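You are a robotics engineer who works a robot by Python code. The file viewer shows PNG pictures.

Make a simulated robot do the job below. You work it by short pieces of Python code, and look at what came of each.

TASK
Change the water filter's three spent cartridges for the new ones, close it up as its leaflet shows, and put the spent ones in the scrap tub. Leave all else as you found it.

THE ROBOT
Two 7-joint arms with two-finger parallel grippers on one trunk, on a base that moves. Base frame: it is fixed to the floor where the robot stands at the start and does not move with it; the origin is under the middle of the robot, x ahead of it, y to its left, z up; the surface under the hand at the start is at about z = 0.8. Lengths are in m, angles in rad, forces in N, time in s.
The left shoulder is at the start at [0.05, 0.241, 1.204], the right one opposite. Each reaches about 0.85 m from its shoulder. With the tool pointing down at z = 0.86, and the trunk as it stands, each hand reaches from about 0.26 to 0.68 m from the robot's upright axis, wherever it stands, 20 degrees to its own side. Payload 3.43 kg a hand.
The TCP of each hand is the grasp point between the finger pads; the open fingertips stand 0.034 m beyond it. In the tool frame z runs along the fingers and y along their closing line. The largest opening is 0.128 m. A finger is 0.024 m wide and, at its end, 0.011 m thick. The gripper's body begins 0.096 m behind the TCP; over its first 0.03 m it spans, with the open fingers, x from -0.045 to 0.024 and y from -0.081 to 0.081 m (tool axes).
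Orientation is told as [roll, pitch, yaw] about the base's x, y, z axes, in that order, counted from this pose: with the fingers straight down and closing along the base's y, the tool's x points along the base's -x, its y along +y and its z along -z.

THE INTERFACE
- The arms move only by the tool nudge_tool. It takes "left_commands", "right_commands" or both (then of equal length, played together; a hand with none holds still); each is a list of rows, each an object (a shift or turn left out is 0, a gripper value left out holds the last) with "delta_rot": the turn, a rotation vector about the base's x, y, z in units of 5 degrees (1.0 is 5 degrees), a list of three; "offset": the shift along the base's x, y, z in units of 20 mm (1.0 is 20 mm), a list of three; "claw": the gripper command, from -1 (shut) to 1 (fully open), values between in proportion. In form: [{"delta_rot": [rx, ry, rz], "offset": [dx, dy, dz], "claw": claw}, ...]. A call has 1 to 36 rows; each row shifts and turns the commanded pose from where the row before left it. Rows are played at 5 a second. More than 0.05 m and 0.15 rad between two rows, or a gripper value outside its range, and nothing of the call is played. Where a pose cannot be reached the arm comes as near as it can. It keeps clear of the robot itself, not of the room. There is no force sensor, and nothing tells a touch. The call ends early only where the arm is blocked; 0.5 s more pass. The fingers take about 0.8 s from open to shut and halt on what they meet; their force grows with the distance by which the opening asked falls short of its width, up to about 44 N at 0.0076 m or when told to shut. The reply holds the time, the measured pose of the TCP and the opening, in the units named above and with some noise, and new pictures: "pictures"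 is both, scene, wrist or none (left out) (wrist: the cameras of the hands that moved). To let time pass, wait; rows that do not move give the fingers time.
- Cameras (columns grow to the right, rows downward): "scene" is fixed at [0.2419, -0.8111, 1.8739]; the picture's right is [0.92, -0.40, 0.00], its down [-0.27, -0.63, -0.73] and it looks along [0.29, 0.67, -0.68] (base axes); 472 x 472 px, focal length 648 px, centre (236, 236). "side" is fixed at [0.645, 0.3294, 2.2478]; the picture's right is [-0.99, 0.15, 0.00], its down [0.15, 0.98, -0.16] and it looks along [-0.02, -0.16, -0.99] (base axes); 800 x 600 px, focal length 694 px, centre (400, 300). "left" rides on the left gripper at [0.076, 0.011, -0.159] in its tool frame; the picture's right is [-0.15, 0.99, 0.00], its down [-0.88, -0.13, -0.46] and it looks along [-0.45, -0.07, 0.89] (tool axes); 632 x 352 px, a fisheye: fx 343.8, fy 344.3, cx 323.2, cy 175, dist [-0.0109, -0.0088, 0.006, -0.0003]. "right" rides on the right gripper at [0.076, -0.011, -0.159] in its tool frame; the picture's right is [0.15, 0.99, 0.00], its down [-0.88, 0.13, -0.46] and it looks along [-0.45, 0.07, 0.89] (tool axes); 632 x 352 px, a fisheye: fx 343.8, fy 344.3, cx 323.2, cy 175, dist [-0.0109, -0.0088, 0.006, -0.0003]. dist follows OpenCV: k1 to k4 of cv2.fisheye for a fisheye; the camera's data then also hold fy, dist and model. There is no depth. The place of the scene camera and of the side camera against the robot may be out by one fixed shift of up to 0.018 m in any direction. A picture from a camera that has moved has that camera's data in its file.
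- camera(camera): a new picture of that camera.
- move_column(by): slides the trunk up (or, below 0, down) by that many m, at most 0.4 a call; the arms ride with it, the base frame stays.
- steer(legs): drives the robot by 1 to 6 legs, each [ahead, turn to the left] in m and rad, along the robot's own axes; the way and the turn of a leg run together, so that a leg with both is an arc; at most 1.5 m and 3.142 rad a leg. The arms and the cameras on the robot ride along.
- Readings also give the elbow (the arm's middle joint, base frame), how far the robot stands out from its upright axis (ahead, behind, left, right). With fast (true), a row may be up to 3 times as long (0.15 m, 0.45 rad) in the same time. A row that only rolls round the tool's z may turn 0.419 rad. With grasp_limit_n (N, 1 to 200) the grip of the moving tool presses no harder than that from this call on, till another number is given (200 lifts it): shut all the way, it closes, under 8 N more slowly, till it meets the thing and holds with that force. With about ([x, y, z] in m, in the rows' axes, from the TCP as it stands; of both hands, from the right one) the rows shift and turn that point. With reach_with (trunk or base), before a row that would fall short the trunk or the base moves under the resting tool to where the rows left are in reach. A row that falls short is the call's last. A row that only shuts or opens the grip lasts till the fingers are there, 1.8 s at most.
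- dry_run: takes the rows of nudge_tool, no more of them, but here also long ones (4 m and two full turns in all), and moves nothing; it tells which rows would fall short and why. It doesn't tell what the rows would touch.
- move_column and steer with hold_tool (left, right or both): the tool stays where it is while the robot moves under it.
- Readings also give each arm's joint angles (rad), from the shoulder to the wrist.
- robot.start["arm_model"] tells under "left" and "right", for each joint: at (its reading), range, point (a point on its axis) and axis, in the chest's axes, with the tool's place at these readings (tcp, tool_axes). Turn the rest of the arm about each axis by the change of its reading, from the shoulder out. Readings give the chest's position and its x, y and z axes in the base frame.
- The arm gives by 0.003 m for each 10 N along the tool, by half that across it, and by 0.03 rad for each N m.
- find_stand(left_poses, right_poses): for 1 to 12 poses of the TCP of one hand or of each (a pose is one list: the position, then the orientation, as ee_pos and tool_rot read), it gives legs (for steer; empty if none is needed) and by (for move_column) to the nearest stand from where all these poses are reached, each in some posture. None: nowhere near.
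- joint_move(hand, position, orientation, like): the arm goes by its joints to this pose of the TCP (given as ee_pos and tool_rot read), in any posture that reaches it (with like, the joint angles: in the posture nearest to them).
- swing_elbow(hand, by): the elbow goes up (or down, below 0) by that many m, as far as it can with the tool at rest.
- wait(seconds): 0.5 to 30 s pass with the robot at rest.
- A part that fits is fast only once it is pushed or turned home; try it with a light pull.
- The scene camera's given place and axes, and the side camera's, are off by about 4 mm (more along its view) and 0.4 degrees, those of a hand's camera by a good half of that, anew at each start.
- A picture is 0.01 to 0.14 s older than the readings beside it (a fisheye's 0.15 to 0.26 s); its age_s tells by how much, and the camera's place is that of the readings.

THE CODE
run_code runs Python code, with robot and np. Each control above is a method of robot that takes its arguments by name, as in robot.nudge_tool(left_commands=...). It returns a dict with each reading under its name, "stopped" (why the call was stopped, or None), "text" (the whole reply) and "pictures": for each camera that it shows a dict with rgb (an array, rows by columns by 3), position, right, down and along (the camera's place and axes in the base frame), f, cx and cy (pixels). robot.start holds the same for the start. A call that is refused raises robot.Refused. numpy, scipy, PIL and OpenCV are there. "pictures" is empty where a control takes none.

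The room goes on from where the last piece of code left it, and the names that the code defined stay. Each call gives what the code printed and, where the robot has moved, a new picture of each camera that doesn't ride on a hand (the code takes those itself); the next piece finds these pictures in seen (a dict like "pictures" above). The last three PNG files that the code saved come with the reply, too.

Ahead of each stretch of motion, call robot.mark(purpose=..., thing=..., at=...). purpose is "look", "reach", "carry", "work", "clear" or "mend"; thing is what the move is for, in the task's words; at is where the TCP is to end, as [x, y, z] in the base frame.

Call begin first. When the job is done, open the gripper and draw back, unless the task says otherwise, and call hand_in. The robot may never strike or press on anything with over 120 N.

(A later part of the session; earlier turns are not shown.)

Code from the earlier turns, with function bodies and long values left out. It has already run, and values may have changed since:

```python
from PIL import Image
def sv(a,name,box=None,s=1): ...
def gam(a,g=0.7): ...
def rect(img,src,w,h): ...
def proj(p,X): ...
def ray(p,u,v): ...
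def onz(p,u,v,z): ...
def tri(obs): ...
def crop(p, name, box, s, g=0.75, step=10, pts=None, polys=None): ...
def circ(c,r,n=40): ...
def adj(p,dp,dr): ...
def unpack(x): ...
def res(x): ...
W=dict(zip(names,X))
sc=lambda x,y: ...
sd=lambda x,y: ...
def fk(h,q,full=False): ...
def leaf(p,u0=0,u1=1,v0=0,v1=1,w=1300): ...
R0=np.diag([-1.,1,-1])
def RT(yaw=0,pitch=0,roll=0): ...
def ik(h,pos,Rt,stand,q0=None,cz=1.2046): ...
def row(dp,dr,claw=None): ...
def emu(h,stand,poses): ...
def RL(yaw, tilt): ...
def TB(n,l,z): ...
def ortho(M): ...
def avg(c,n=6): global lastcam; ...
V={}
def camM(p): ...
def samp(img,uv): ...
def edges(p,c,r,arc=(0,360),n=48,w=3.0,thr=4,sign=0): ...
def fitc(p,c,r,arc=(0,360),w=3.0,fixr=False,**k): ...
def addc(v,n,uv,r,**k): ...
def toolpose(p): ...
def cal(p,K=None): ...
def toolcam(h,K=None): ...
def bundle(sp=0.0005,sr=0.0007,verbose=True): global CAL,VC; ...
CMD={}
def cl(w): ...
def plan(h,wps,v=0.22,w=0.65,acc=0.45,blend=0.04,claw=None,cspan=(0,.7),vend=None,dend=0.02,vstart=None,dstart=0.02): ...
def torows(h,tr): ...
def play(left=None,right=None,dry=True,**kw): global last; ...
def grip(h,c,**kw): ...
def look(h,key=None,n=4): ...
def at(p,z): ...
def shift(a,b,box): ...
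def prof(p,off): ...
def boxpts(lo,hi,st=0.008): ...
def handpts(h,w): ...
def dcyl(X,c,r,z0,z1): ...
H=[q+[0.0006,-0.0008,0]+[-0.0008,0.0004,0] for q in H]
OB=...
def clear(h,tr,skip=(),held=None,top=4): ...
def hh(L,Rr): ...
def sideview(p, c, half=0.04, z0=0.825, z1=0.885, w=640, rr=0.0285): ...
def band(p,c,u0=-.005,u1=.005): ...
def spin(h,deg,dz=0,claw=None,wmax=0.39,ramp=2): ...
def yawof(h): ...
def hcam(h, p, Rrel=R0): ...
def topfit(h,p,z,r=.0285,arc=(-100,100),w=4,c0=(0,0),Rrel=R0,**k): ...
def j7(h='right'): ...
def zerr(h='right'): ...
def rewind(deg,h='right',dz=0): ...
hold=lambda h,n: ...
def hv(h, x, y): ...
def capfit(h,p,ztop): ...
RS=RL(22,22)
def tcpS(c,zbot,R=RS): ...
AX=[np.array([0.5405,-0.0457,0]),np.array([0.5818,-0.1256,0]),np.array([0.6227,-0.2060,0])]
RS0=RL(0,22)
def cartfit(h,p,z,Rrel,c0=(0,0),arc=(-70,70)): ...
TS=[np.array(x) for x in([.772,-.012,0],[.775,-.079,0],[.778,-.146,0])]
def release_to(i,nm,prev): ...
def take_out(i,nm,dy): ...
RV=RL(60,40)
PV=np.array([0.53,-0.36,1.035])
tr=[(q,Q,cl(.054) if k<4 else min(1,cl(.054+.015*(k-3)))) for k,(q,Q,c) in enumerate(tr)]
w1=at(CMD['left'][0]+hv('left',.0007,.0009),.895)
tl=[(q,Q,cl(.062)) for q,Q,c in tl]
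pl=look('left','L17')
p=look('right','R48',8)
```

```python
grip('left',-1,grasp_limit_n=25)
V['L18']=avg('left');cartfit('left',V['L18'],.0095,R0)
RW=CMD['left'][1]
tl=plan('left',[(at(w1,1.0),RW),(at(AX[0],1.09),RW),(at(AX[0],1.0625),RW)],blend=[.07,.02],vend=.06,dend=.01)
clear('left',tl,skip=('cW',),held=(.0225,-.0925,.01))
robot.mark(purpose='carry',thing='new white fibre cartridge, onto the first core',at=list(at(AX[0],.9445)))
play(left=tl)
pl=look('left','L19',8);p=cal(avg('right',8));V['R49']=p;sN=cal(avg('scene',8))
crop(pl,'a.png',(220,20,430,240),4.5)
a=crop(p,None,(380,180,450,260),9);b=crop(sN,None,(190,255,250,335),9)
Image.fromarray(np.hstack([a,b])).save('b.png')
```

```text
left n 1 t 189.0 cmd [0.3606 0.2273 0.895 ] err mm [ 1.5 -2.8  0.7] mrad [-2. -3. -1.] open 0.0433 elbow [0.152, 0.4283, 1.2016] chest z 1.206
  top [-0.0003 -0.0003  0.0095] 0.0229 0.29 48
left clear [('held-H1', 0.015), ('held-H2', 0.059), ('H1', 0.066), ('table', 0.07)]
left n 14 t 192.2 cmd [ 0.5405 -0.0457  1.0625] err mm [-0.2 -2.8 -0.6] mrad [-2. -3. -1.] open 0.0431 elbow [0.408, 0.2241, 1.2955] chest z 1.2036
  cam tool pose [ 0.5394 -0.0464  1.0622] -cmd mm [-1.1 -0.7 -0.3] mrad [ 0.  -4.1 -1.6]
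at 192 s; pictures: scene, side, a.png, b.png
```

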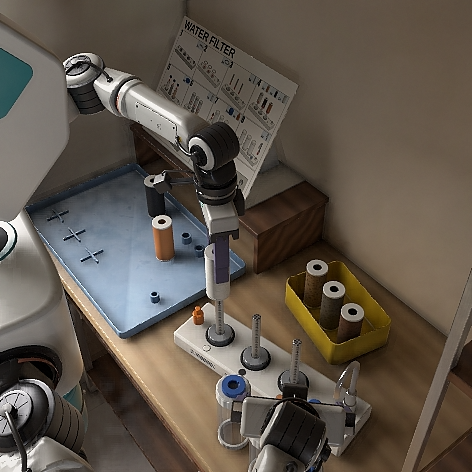

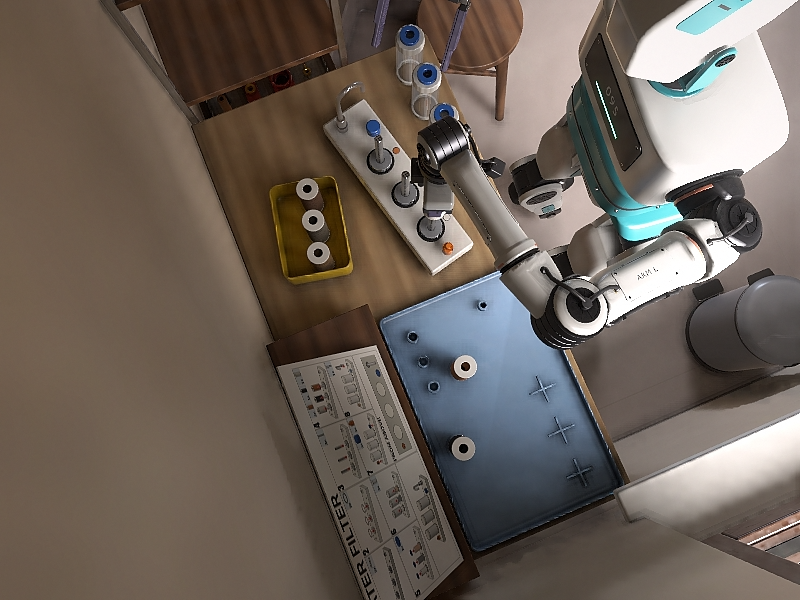

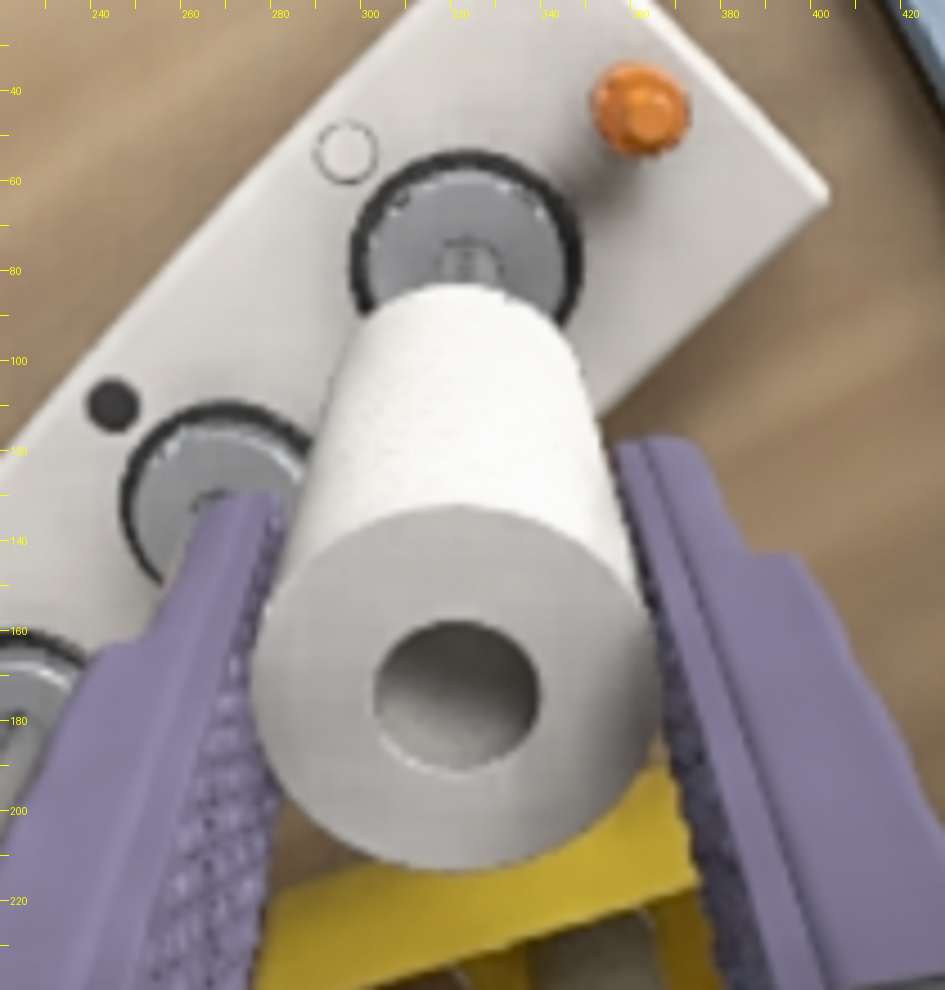

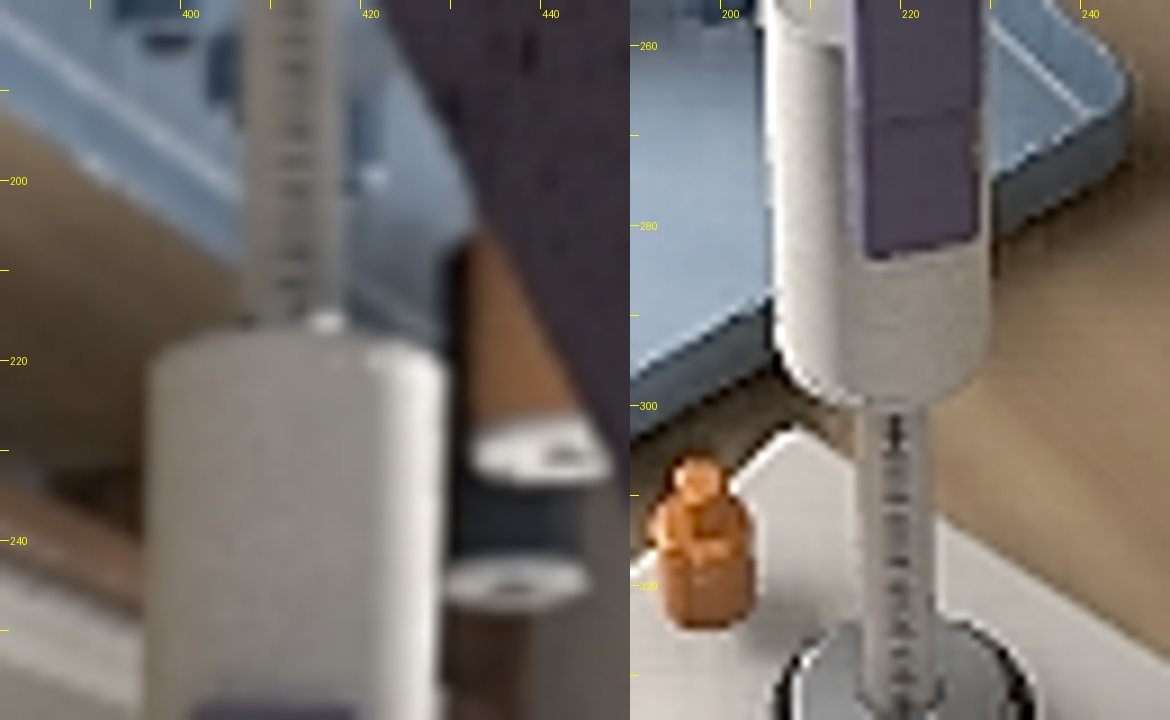

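```python
def align(key,Rrel,zb,i,c0=(0,0),rb=.0222,ringarc=(75,285),botarc=(115,245),show=True):
    p=V[key];h=p['cam'];pos,R=toolpose(p)
    q=hcam(h,p,Rrel);zt=CMD[h][0][2]
    ring=fitc(q,[c0[0],c0[1],.8395-zt],.029,arc=ringarc,w=2.5,sign=1)
    bot=fitc(q,[c0[0],c0[1],zb],rb,arc=botarc,w=3,fixr=True)
    # true vertical in this frame, from the camera's pose and the reading
    Rm=RT(*last[h+'_tool_rot'][::-1]);up=(Rrel@R.T@[0,0,1]+Rrel@Rm.T@[0,0,1])/2
    top=ring[0]+up*(.963-.8395)
    print(' ring',ring,'\n bottom',bot,'\n up',up,'core top - bottom (mm)',(top-bot[0])*1e3)
    if show:crop(q,'a.png',(260,0,390,130),8,polys=[circ(ring[0],ring[1]),circ(bot[0],bot[1])])
    return top-bot[0]
d=align('L19',R0,-.0925,0)
def edgesx(p,y0,y1,x0,x1):
    pr=p['rgb'][y0:y1,x0:x1].mean(0);gd=np.linalg.norm(np.diff(pr,axis=0),axis=1);out=[]
    for i in range(1,len(gd)-1):
        if gd[i]>12 and gd[i]>=gd[i-1] and gd[i]>gd[i+1]:out.append((round(x0+1+i+(gd[i+1]-gd[i-1])/gd[i-1:i+2].sum(),2),int(gd[i])))
    return [(float(a),b) for a,b in out]
print('right cart',edgesx(V['R49'],222,232,385,440),'core',edgesx(V['R49'],198,208,400,425))
print('scene cart',edgesx(sN,286,292,198,238),'core',edgesx(sN,302,308,208,230),edgesx(sN,312,320,208,230))
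print(proj(sN,[at(AX[0],z) for z in(.985,.97,.945,.92)]))
```

```text
ring (array([-0.0009,  0.0015, -0.223 ]), np.float64(0.029353648953491063), np.float64(0.17546028265951147), 48) 
 bottom (array([-0.0013, -0.0006, -0.0925]), 0.0222, np.float64(0.15231072522030958), 45) 
 up [ 0.0035 -0.0001  1.    ] core top - bottom (mm) [ 0.8677  2.0383 -7.0008]
right cart [(396.4, 44), (424.0, 42), (429.15, 172), (432.95, 62), (436.97, 15)] core [(406.96, 19), (415.71, 15), (418.25, 23), (420.75, 22)]
scene cart [(200.08, 29), (205.85, 270), (208.17, 49), (212.02, 38), (230.01, 61)] core [(212.95, 17), (215.78, 27), (219.77, 67), (223.81, 15)] [(215.7, 54), (218.34, 35), (221.23, 41), (224.08, 122)]
[[218.0763 285.0823]
 [218.2723 290.562 ]
 [218.5918 299.4926]
 [218.9026 308.1795]]
at 192 s; pictures: a.png
```

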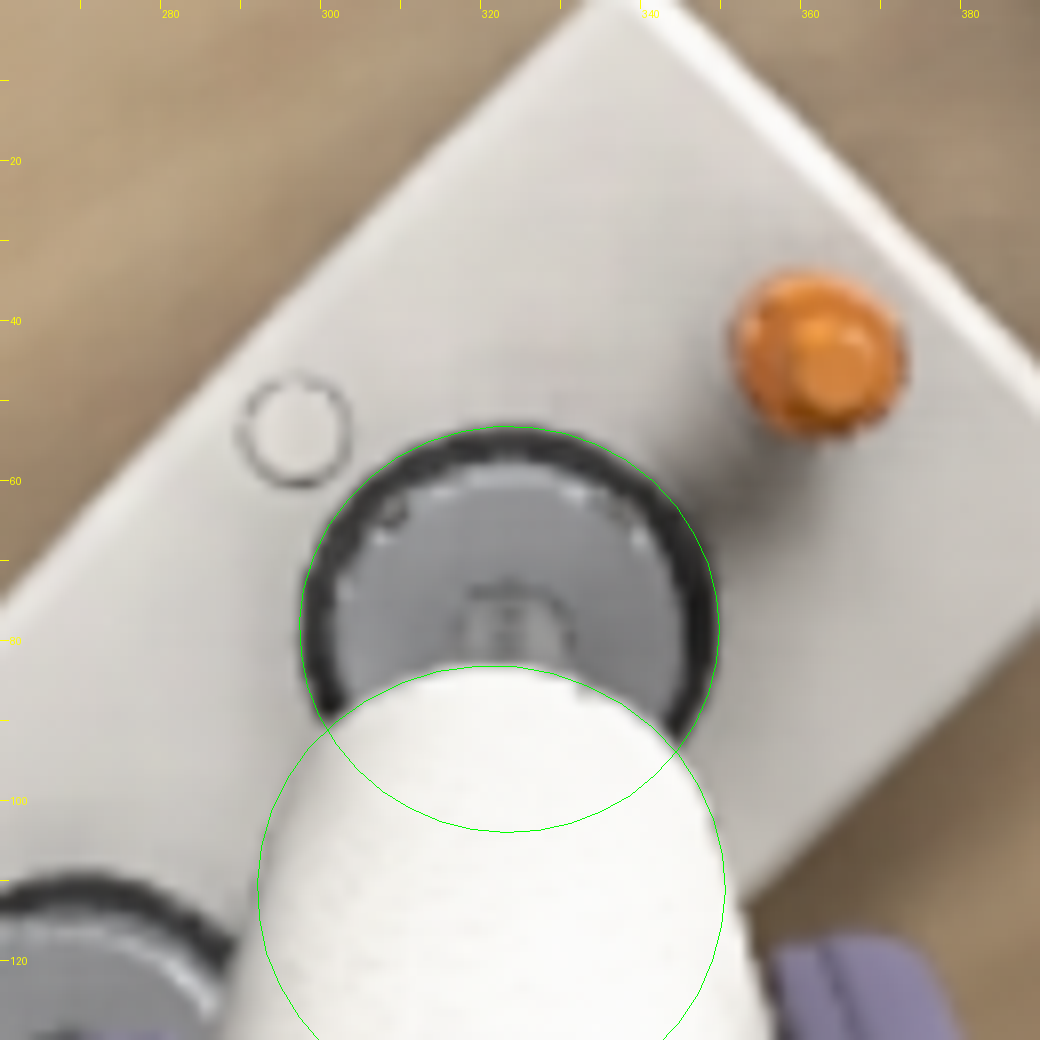

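```python
q1=CMD['left'][0]+hv('left',.0008,.002)
play(left=plan('left',[(at(q1,1.059),None),(at(q1,1.0505),None)],v=.025,blend=.001))
pl=look('left','L20');p=cal(avg('right',6))
crop(p,'b.png',(380,180,450,260),9)
```

```text
left n 3 t 193.2 cmd [ 0.5416 -0.0439  1.0505] err mm [ 1.3 -1.8  0.5] mrad [-2. -3. -1.] open 0.0431 elbow [0.4075, 0.2274, 1.2859] chest z 1.2036
  cam tool pose [ 0.5412 -0.0446  1.0507] -cmd mm [-0.5 -0.8  0.2] mrad [-1.6 -4.1 -3.6]
at 193 s; pictures: scene, side, b.png
```

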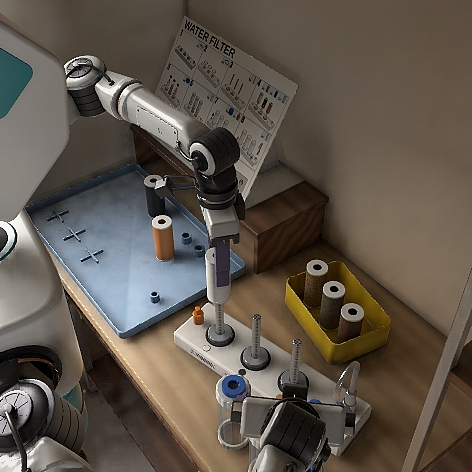

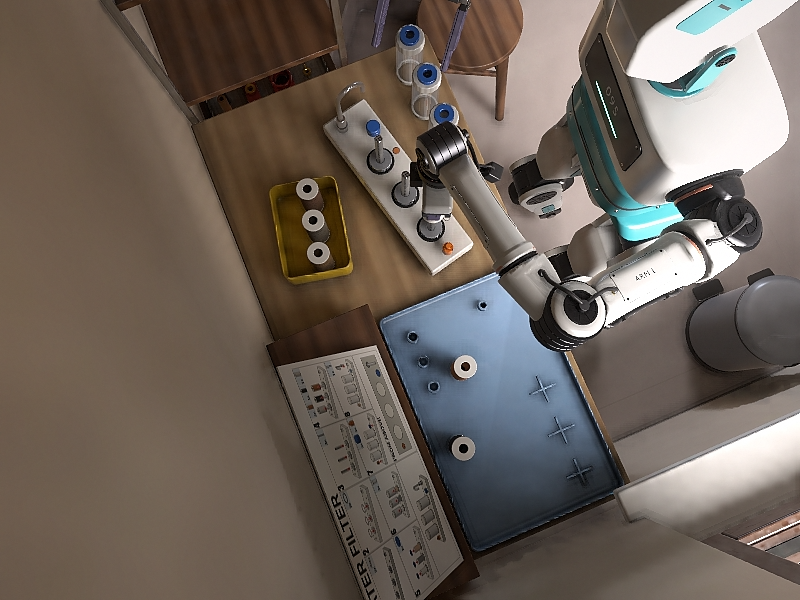

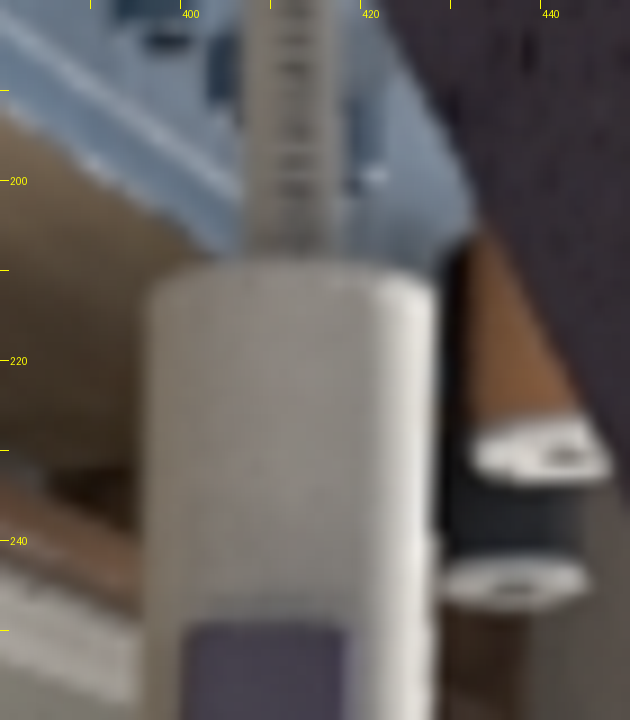

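```python
play(left=plan('left',[(at(q1,0.9435),None)],v=.1,vend=.03,dend=.008))
pl=look('left','L21')
play(left=[(at(q1,0.9405),CMD['left'][1],-1)],dry=False)
pl=look('left','L22');sN=cal(avg('scene',6))
print(shift(V['L21'],V['L22'],(350,35,400,90)))
crop(pl,'a.png',(220,20,430,240),4.5)
crop(sN,'b.png',(180,270,280,380),8,polys=[circ(at(AX[0],.954),.022)])
```

```text
left n 8 t 195.2 cmd [ 0.5416 -0.0439  0.9435] err mm [-0.1 -1.5 -0.7] mrad [-2. -3. -1.] open 0.0431 elbow [0.423, 0.2217, 1.2388] chest z 1.2033
  cam tool pose [ 0.5409 -0.0449  0.9437] -cmd mm [-0.8 -1.   0.2] mrad [-0.1 -2.5 -1.7]
left n 1 t 195.8 cmd [ 0.5416 -0.0439  0.9405] err mm [ 0.4 -1.9  1.9] mrad [-2. -3. -1.] open 0.0431 elbow [0.4222, 0.2228, 1.238] chest z 1.2034
  cam tool pose [ 0.5414 -0.0453  0.9433] -cmd mm [-0.3 -1.4  2.8] mrad [-0.3 -3.2 -1.9]
(array([ 0.3492, -0.7066]), 0.9933904870239776)
at 196 s; pictures: scene, side, a.png, b.png
```

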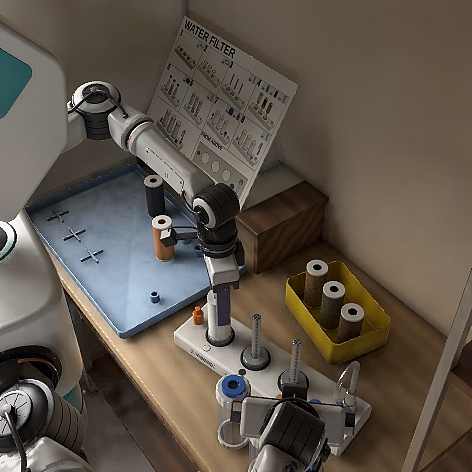

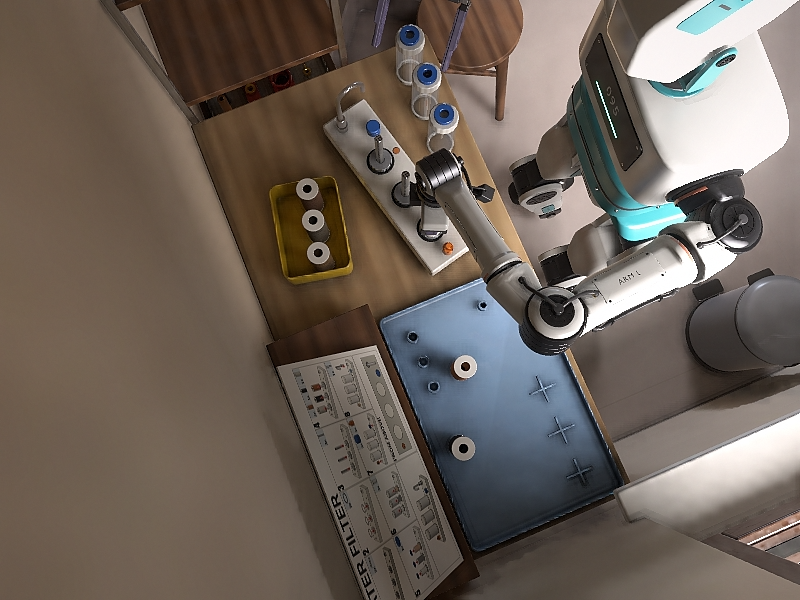

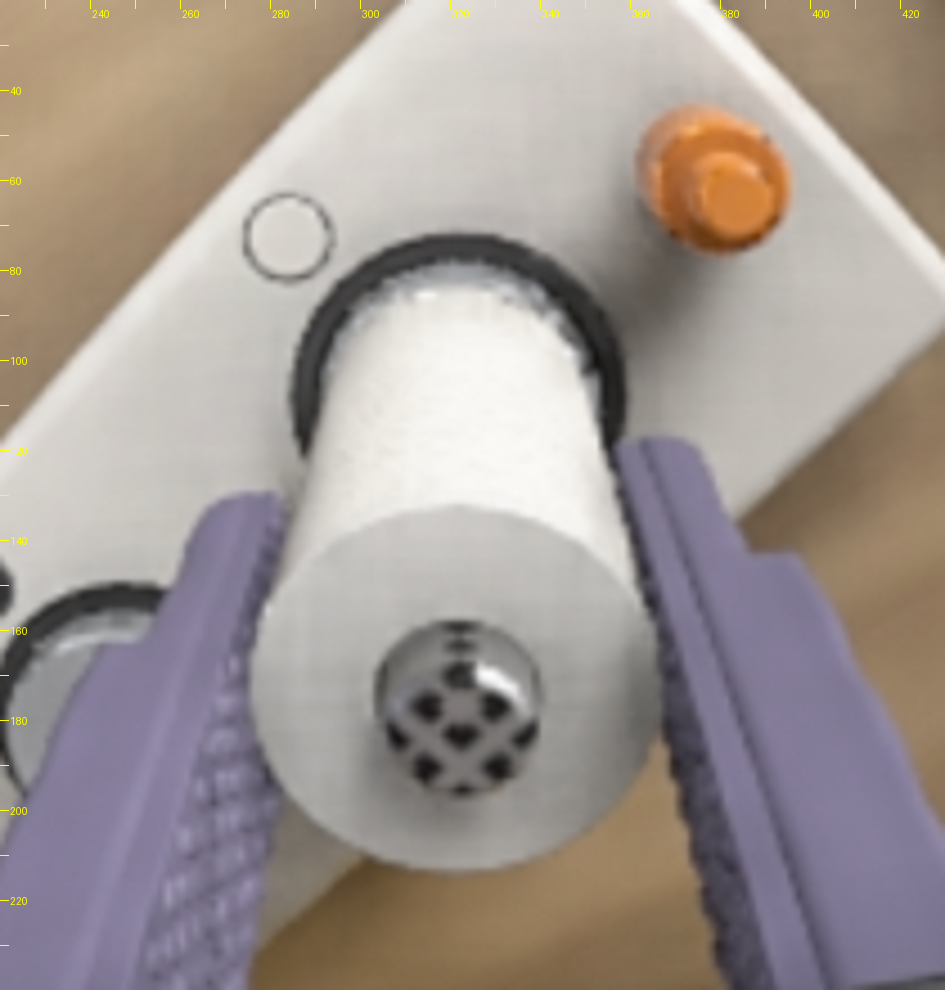

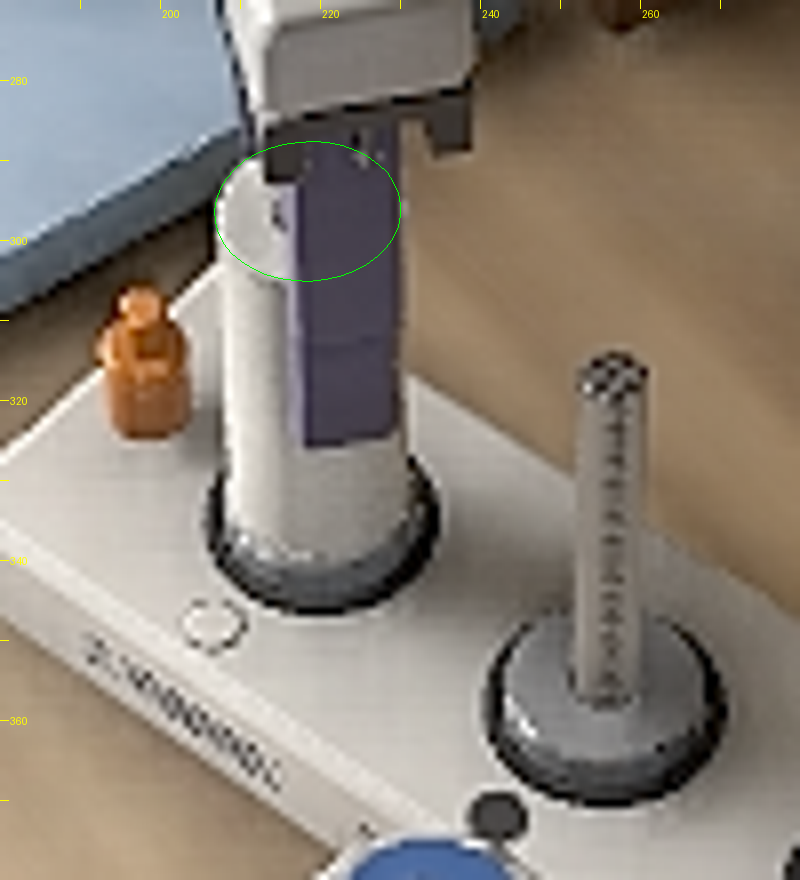

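```python
def seat_release(h,z,press=.0045):
    p,R=CMD[h]
    play(**{h:[(at(p,z-press),R,-1),(at(p,z-press),R,-1),(at(p,z-.001),R,-1)]},dry=False)
    grip(h,cl(.060))
seat_release('left',.9432)
OB['H1']=(H[0],.0225,.83,.964);OB.pop('cW')
RB=RL(10,0)
tl=plan('left',[(at(q1,1.045),RW),(at(W['cK'],1.0),RB),(at(W['cK'],0.955),RB)],blend=[.045,.04],vstart=.1,dstart=.02)
clear('left',tl)
robot.mark(purpose='reach',thing='new black carbon cartridge',at=list(at(W['cK'],.895)))
play(left=tl)
pl=look('left','L23');c=cartfit('left',V['L23'],.9045-.955,R0)
crop(pl,'a.png',(0,0,632,352),2,step=20)
```

```text
left n 3 t 196.6 cmd [ 0.5416 -0.0439  0.9422] err mm [-0.7 -2.   0.3] mrad [-2. -3. -3.] open 0.0431 elbow [0.4222, 0.2228, 1.238] chest z 1.2032
left n 1 t 197.4 cmd [ 0.5416 -0.0439  0.9422] err mm [ 0.4 -1.5 -1. ] mrad [-2. -3. -1.] open 0.0603 elbow [0.4211, 0.2203, 1.2363] chest z 1.2033
left clear [('H1', 0.006), ('cK', 0.018), ('H2', 0.041), ('inlet', 0.042)]
left n 17 t 201.3 cmd [0.5522 0.4051 0.955 ] err mm [-0.9 -1.2  0.4] mrad [-4.  0. -1.] open 0.0603 elbow [0.2524, 0.4056, 1.2193] chest z 1.204
  cam tool pose [0.5507 0.4062 0.9548] -cmd mm [-1.5  1.1 -0.2] mrad [-2.7  3.1 -1. ]
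  top [ 0.0027 -0.0001 -0.0505] 0.0223 0.11 48
at 201 s; pictures: scene, side, a.png
```

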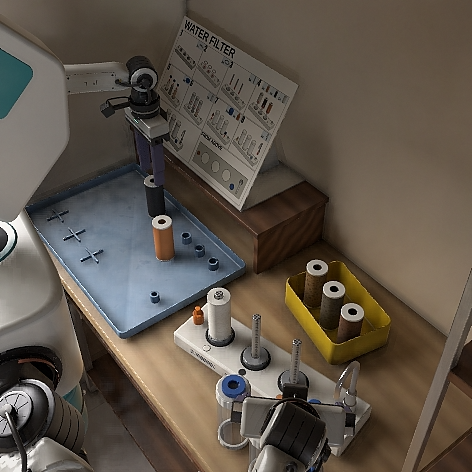

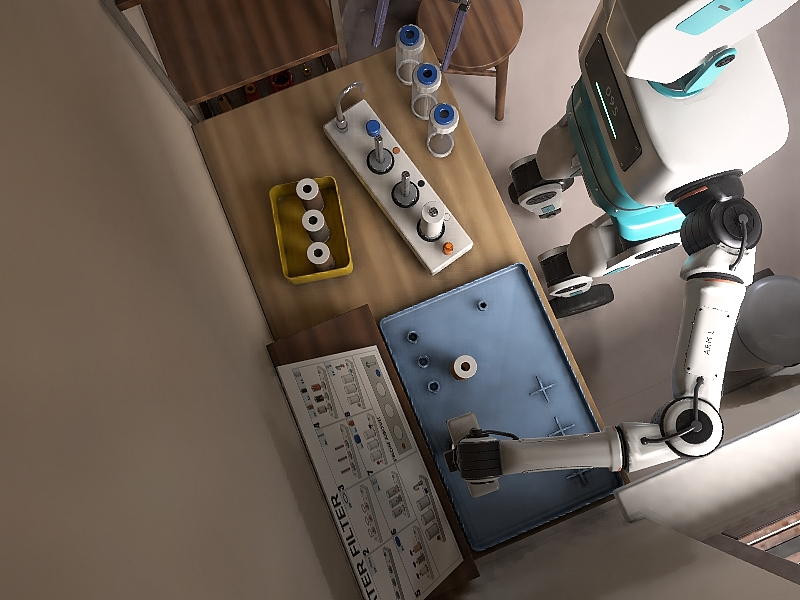

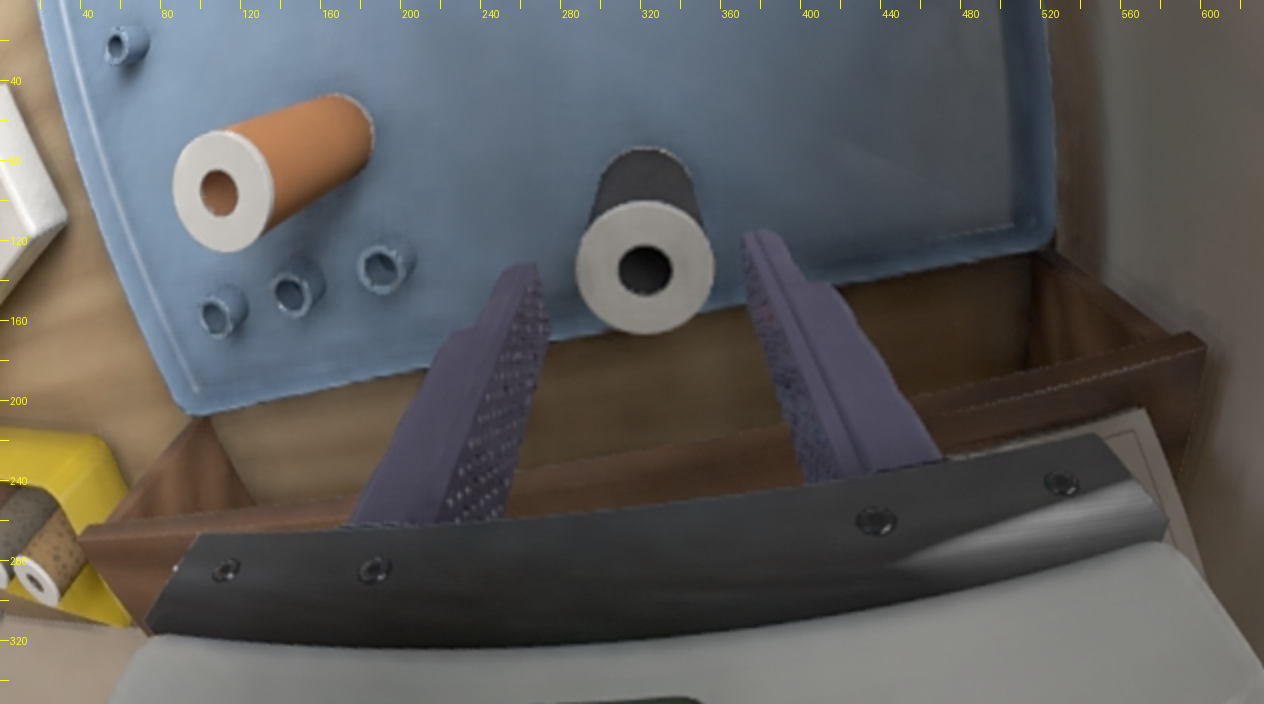

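```python
w2=at(CMD['left'][0]+hv('left',.0024,0),.895)
play(left=plan('left',[(w2,None)],v=.12))
grip('left',-1)
V['L24']=avg('left');cartfit('left',V['L24'],.0095,R0)
RB2=RL(-15,0);off=q1-AX[0];off[2]=0
tl=plan('left',[(at(w2,1.05),RB),(at(AX[1]+off,1.095),RB2),(at(AX[1]+off,1.0625),RB2)],blend=[.07,.025],vend=.06,dend=.01)
clear('left',tl,skip=('cK',),held=(.0225,-.0925,.01));print(hh(tl[-1],(*CMD['right'],1)))
robot.mark(purpose='carry',thing='new black carbon cartridge, onto the second core',at=list(at(AX[1],.9435)))
play(left=tl)
pl=look('left','L25',8);p=cal(avg('right',8));V['R50']=p
d=align('L25',R0,-.0925,1)
crop(p,'b.png',(335,160,405,240),9)
print('right cart',edgesx(p,207,215,340,395),'core',edgesx(p,182,190,355,385))
```

```text
left n 4 t 202.4 cmd [0.5545 0.4055 0.895 ] err mm [ 1.8 -1.3  1.9] mrad [-4.  0. -2.] open 0.0603 elbow [0.2649, 0.4007, 1.2037] chest z 1.2016
left n 1 t 203.8 cmd [0.5545 0.4055 0.895 ] err mm [ 1.7 -1.   1.8] mrad [-4.  0. -2.] open 0.043 elbow [0.2627, 0.3995, 1.2006] chest z 1.2016
  top [-0.001  -0.0004  0.0095] 0.0222 0.13 48
left clear [('held-H2', 0.014), ('held-H1', 0.03), ('held-H3', 0.061), ('held-cO', 0.064)]
0.1728524833623666
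left n 20 t 208.3 cmd [ 0.5829 -0.1238  1.0625] err mm [ 1.2 -1.3 -0.7] mrad [0. 1. 8.] open 0.043 elbow [0.4267, 0.134, 1.2903] chest z 1.204
  cam tool pose [ 0.5825 -0.124   1.0616] -cmd mm [-0.4 -0.2 -0.9] mrad [-0.4  2.5  6. ]
 ring (array([-0.0003, -0.001 , -0.223 ]), np.float64(0.029634852520731683), np.float64(0.12091686759367706), 48) 
 bottom (array([-0.0006, -0.0008, -0.0925]), 0.0222, np.float64(0.16997316542993293), 45) 
 up [-0.0017 -0.0005  1.    ] core top - bottom (mm) [ 0.1052 -0.2194 -7.0002]
right cart [(385.09, 20), (386.7, 27)] core [(366.89, 38), (369.18, 35), (372.96, 20), (374.92, 12)]
at 208 s; pictures: scene, side, a.png, b.png
```

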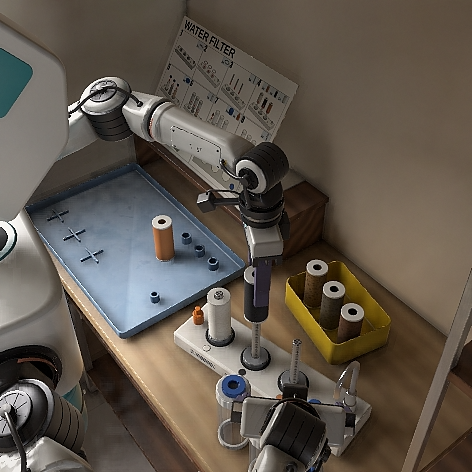

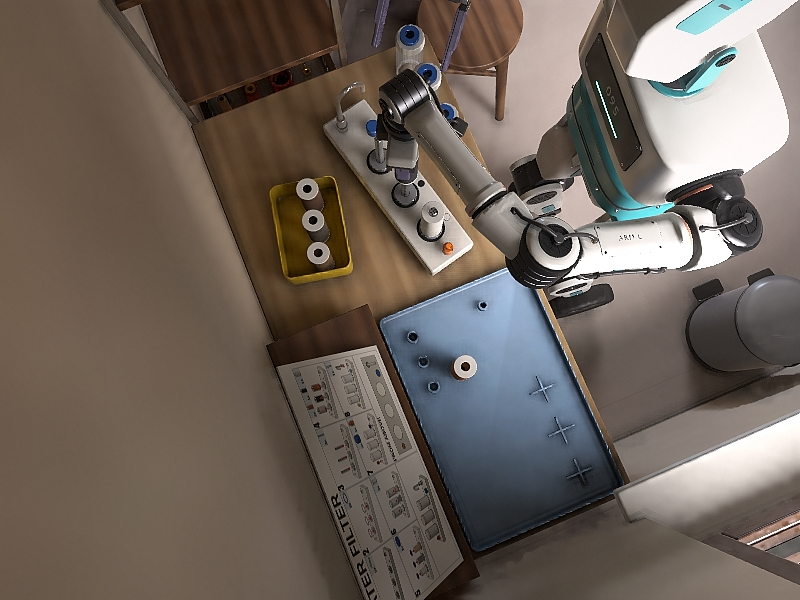

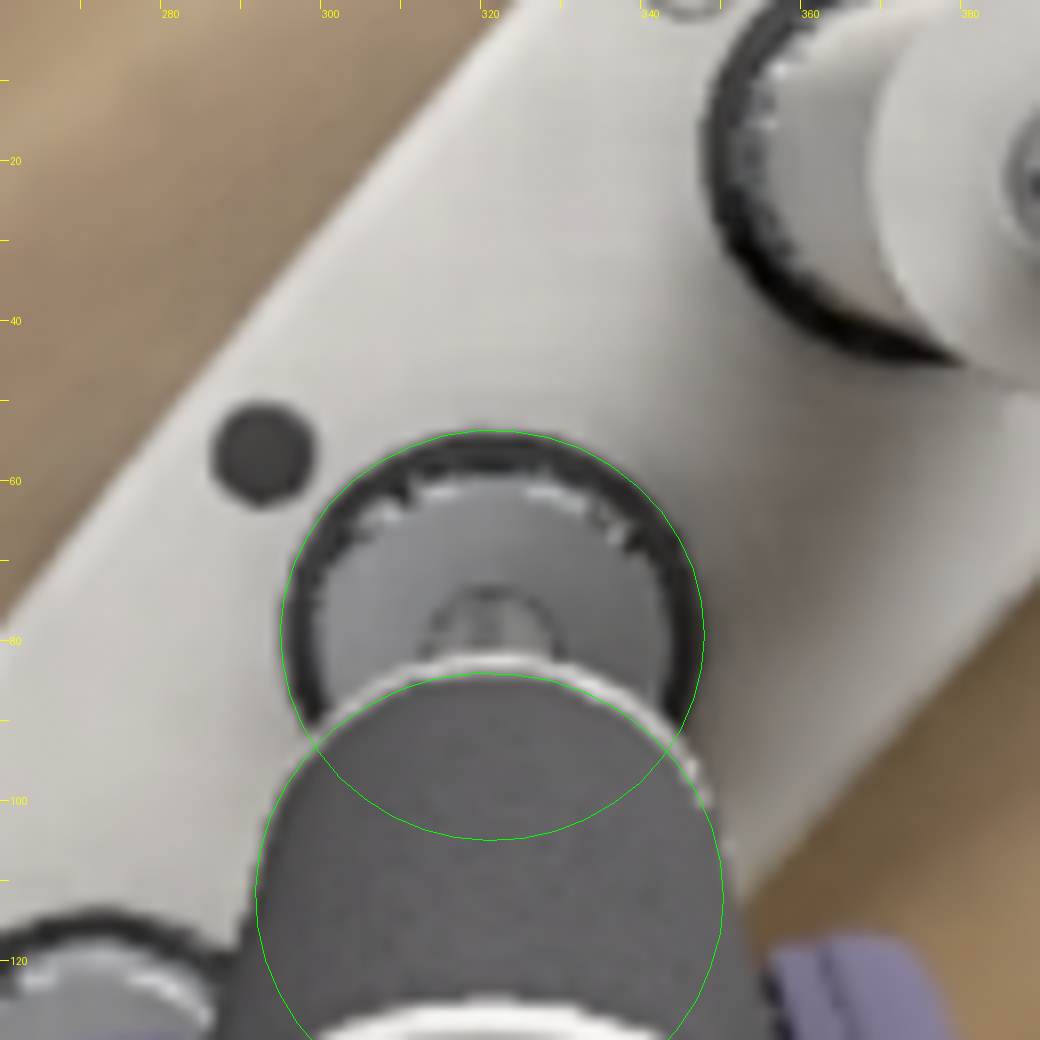

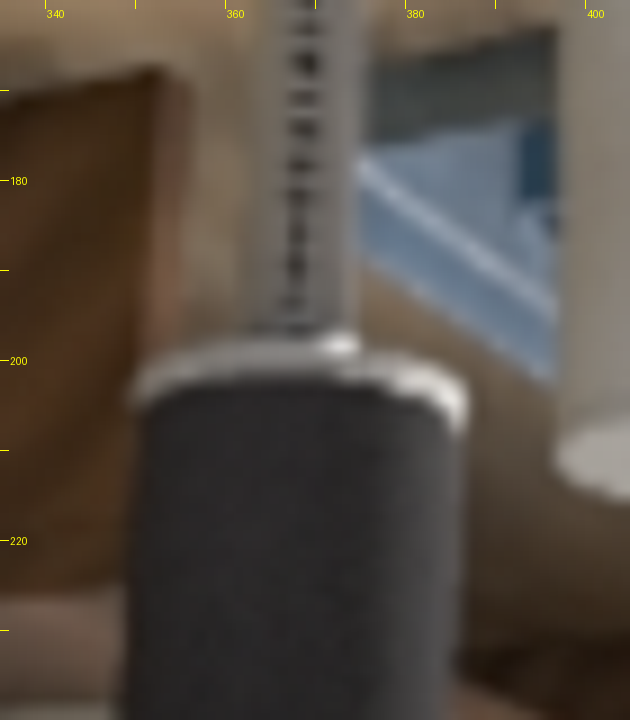

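```python
q2=CMD['left'][0]+hv('left',.0004,-.0002)
play(left=plan('left',[(at(q2,1.051),None)],v=.03))
pl=look('left');e=(zerr('left')+toolpose(pl)[0][2]-1.051)/2;print('z err',e)
if e<0.002:
    play(left=plan('left',[(at(q2,0.942),None)],v=.1,vend=.03,dend=.008))
    pl=look('left','L26')
crop(pl,'a.png',(220,20,430,240),4.5)
```

```text
left n 3 t 209.1 cmd [ 0.5833 -0.1241  1.051 ] err mm [ 0.1 -1.2  0.5] mrad [0. 1. 6.] open 0.043 elbow [0.4289, 0.1319, 1.2861] chest z 1.204
  cam tool pose [ 0.5828 -0.1245  1.0514] -cmd mm [-0.5 -0.4  0.4] mrad [1.5 3.3 6.3]
z err -4.751002162373119e-05
left n 8 t 211.0 cmd [ 0.5833 -0.1241  0.942 ] err mm [ 1.  -0.4  0.9] mrad [-1.  0.  6.] open 0.043 elbow [0.442, 0.1327, 1.2301] chest z 1.2041
  cam tool pose [ 0.5827 -0.1232  0.9423] -cmd mm [-0.5  0.9  0.3] mrad [-0.9  0.6  6. ]
at 211 s; pictures: scene, side, a.png
```

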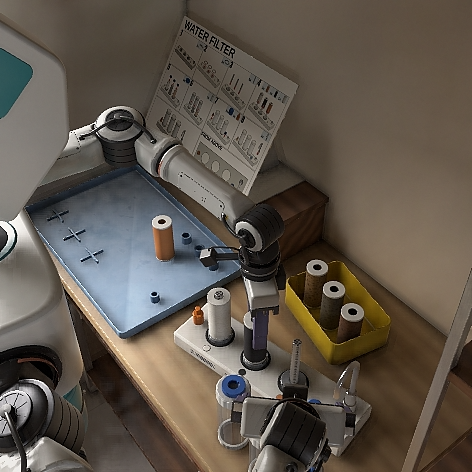

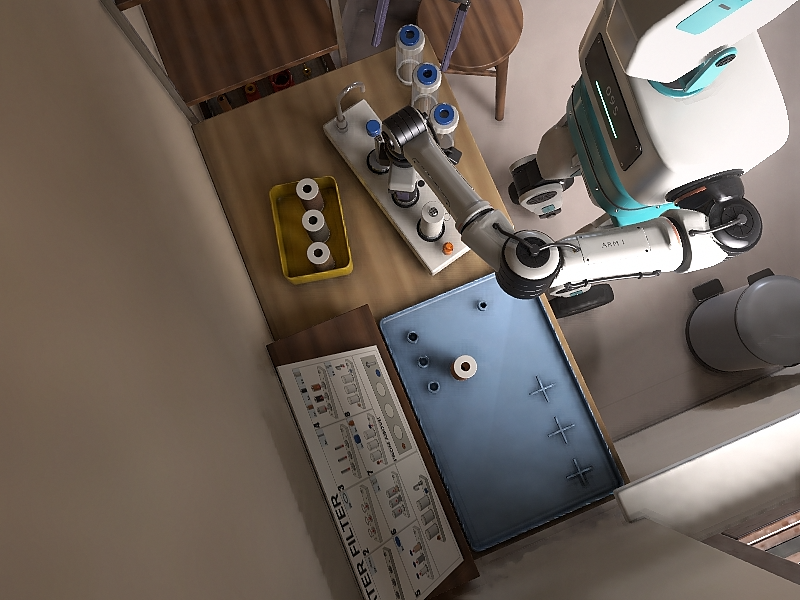

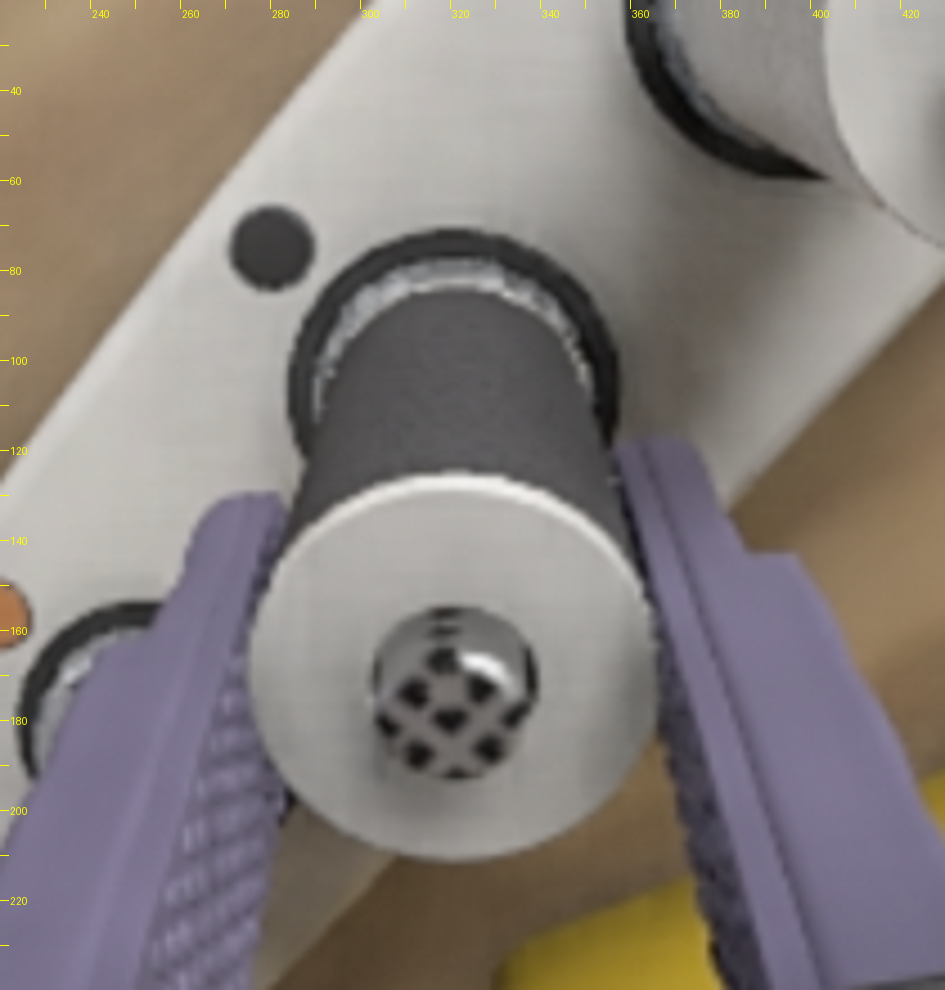

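```python
seat_release('left',.943)
OB['H2']=(H[1],.0225,.83,.964);OB.pop('cK')
RO=RL(-5,20);RO2=RL(-30,20);RO0=RL(0,20)
def tcpO(c,zbot,R): return at(c,zbot+0.087)-0.005*R[:,2]
tl=plan('left',[(at(q2,1.05),RB2),(tcpO(W['cO'],.92,RO),RO),(tcpO(W['cO'],.86,RO),RO)],blend=[.04,.04],vstart=.1,dstart=.02)
clear('left',tl)
full=tl[2::3]+[(tcpO(W['cO'],.8025,RO),RO,0),(tcpO(W['cO'],.95,RO),RO,0),(tcpO(AX[2],1.0,RO2),RO2,0),(tcpO(AX[2],.85,RO2),RO2,0)]
print(robot.dry_run(left_commands=torows('left',full))['text'][:300]);clear('left',full[-2:],skip=('H3',));print([hh((q,Q,cl(.06)),(*CMD['right'],1)) for q,Q,c in full[-2:]])
robot.mark(purpose='reach',thing='new orange clay cartridge',at=list(tcpO(W['cO'],.8025,RO)))
play(left=tl)
pl=look('left','L27');c=cartfit('left',V['L27'],.9045-CMD['left'][0][2],RO0,(.0017,0))
crop(pl,'a.png',(0,0,632,352),2,step=20)
```

```text
left n 3 t 211.7 cmd [ 0.5833 -0.1241  0.942 ] err mm [ 1.1 -0.6  0.8] mrad [-1.  1.  6.] open 0.043 elbow [0.4422, 0.1332, 1.2267] chest z 1.2039
left n 1 t 212.5 cmd [ 0.5833 -0.1241  0.942 ] err mm [-0.6 -0.9 -1.3] mrad [-1.  1.  6.] open 0.06 elbow [0.4404, 0.1334, 1.2275] chest z 1.2039
left clear [('H2', 0.006), ('cO', 0.013), ('H1', 0.03), ('H3', 0.043)]
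every row is in reach
left clear [('H2', 0.029), ('spout', 0.036), ('knob', 0.051), ('P1', 0.061)]
[np.float64(0.11779996629268547), np.float64(0.06879301116102589)]
left n 17 t 216.3 cmd [0.5216 0.2535 0.9517] err mm [-0.1 -1.7  0.1] mrad [-1.  1. -3.] open 0.06 elbow [0.1922, 0.4252, 1.2206] chest z 1.201
  cam tool pose [0.521  0.2533 0.9496] -cmd mm [-0.7 -0.2 -2.1] mrad [ 0.9  2.1 -1.2]
  top [ 0.0051  0.0001 -0.0472] 0.0225 0.12 48
at 216 s; pictures: scene, side, a.png
```

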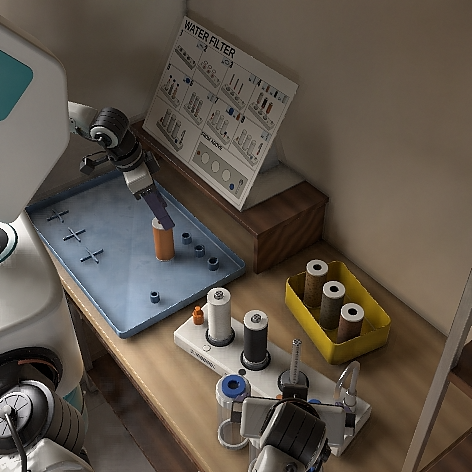

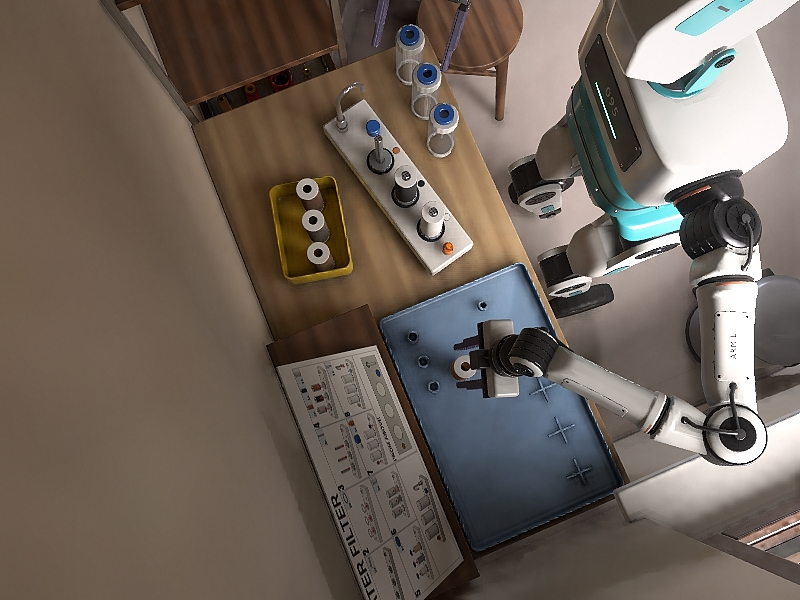

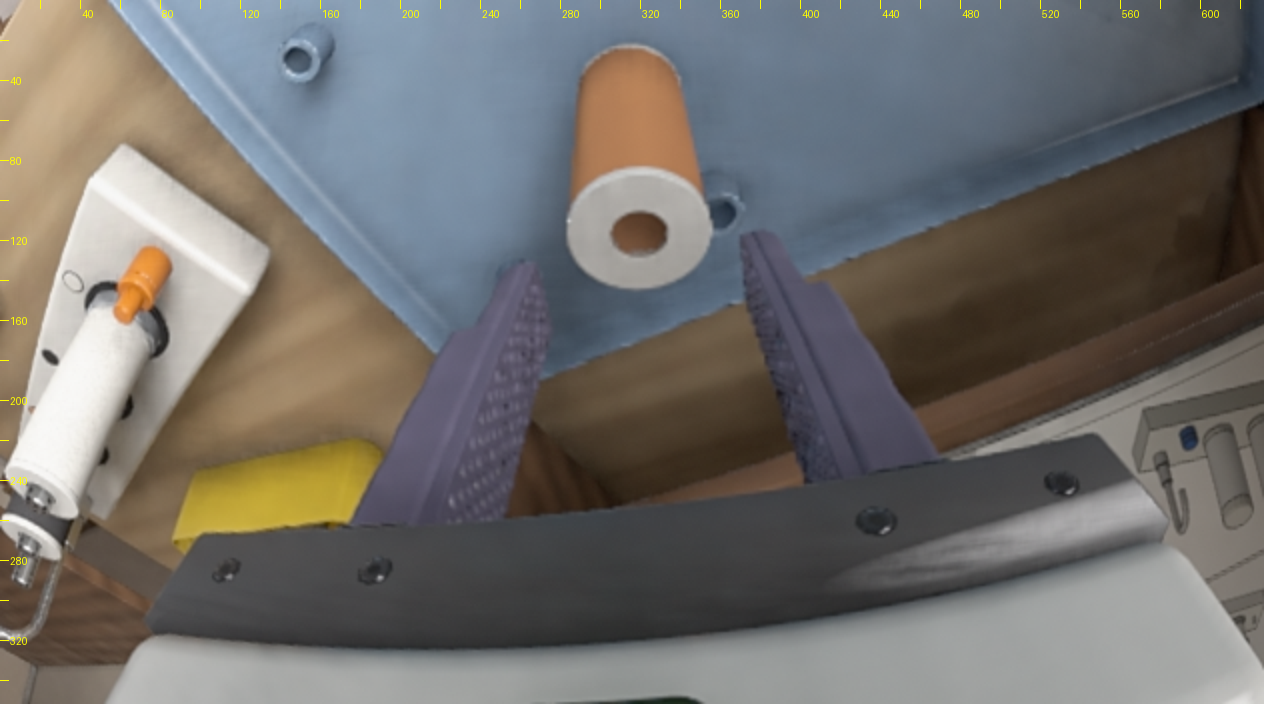

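```python
w3=CMD['left'][0]+hv('left',.0023,0.0001)+[0,0,-0.0575]
play(left=plan('left',[(w3,None)],v=.12))
grip('left',-1)
V['L28']=avg('left');ct=cartfit('left',V['L28'],.9045-w3[2],RO0,(.0017,0))
e3=tcpO(AX[2]+off,.970,RO2)
tl=plan('left',[(at(w3,1.075),RO),(at(e3,1.092),RO2),(e3,RO2)],blend=[.08,.025],vend=.06,dend=.01)
clear('left',tl,skip=('cO',),held=(.0225,-.092,.01,RO0))
robot.mark(purpose='carry',thing='new orange clay cartridge, onto the third core',at=list(tcpO(AX[2],.851,RO2)))
play(left=tl)
pl=look('left','L29',8);p=cal(avg('right',8));V['R51']=p;sN=cal(avg('scene',8))
crop(pl,'c.png',(200,0,440,230),4)
a=crop(p,None,(275,140,345,220),9);b=crop(sN,None,(265,300,325,380),9)
Image.fromarray(np.hstack([a,b])).save('b.png')
print('right cart',edgesx(p,186,194,280,340),'core',edgesx(p,158,166,298,325))
print('scene cart',edgesx(sN,330,336,278,318),'core',edgesx(sN,349,355,286,306))
```

```text
left n 4 t 217.6 cmd [0.5239 0.2534 0.8942] err mm [ 0.2 -2.4  0.6] mrad [-1.  3. -3.] open 0.06 elbow [0.202, 0.4244, 1.2061] chest z 1.2011
left n 1 t 218.9 cmd [0.5239 0.2534 0.8942] err mm [-0.2 -2.3  0.5] mrad [-1. -6. -1.] open 0.0438 elbow [0.2073, 0.4227, 1.2058] chest z 1.201
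  top [ 0.0037 -0.0006  0.0103] 0.0223 0.26 48
left clear [('held-H3', 0.014), ('held-H1', 0.03), ('held-H2', 0.032), ('spout', 0.048)]
left n 19 t 223.2 cmd [ 0.6224 -0.2033  1.0617] err mm [-0.9 -0.7 -2. ] mrad [2. 3. 4.] open 0.0438 elbow [0.4267, 0.1071, 1.2863] chest z 1.2019
  cam tool pose [ 0.6216 -0.2009  1.0599] -cmd mm [-0.7  2.4 -1.8] mrad [3.4 4.7 2.9]
right cart [(289.18, 16), (328.07, 13), (330.93, 86)] core [(303.29, 21), (307.8, 21), (310.27, 22), (317.96, 44), (323.07, 63)]
scene cart [(283.27, 42), (287.0, 15), (289.03, 14), (291.96, 23), (297.7, 18), (308.96, 56), (311.2, 40)] core [(292.0, 40), (294.27, 13), (297.66, 59), (300.81, 19)]
at 223 s; pictures: scene, side, c.png, b.png
```

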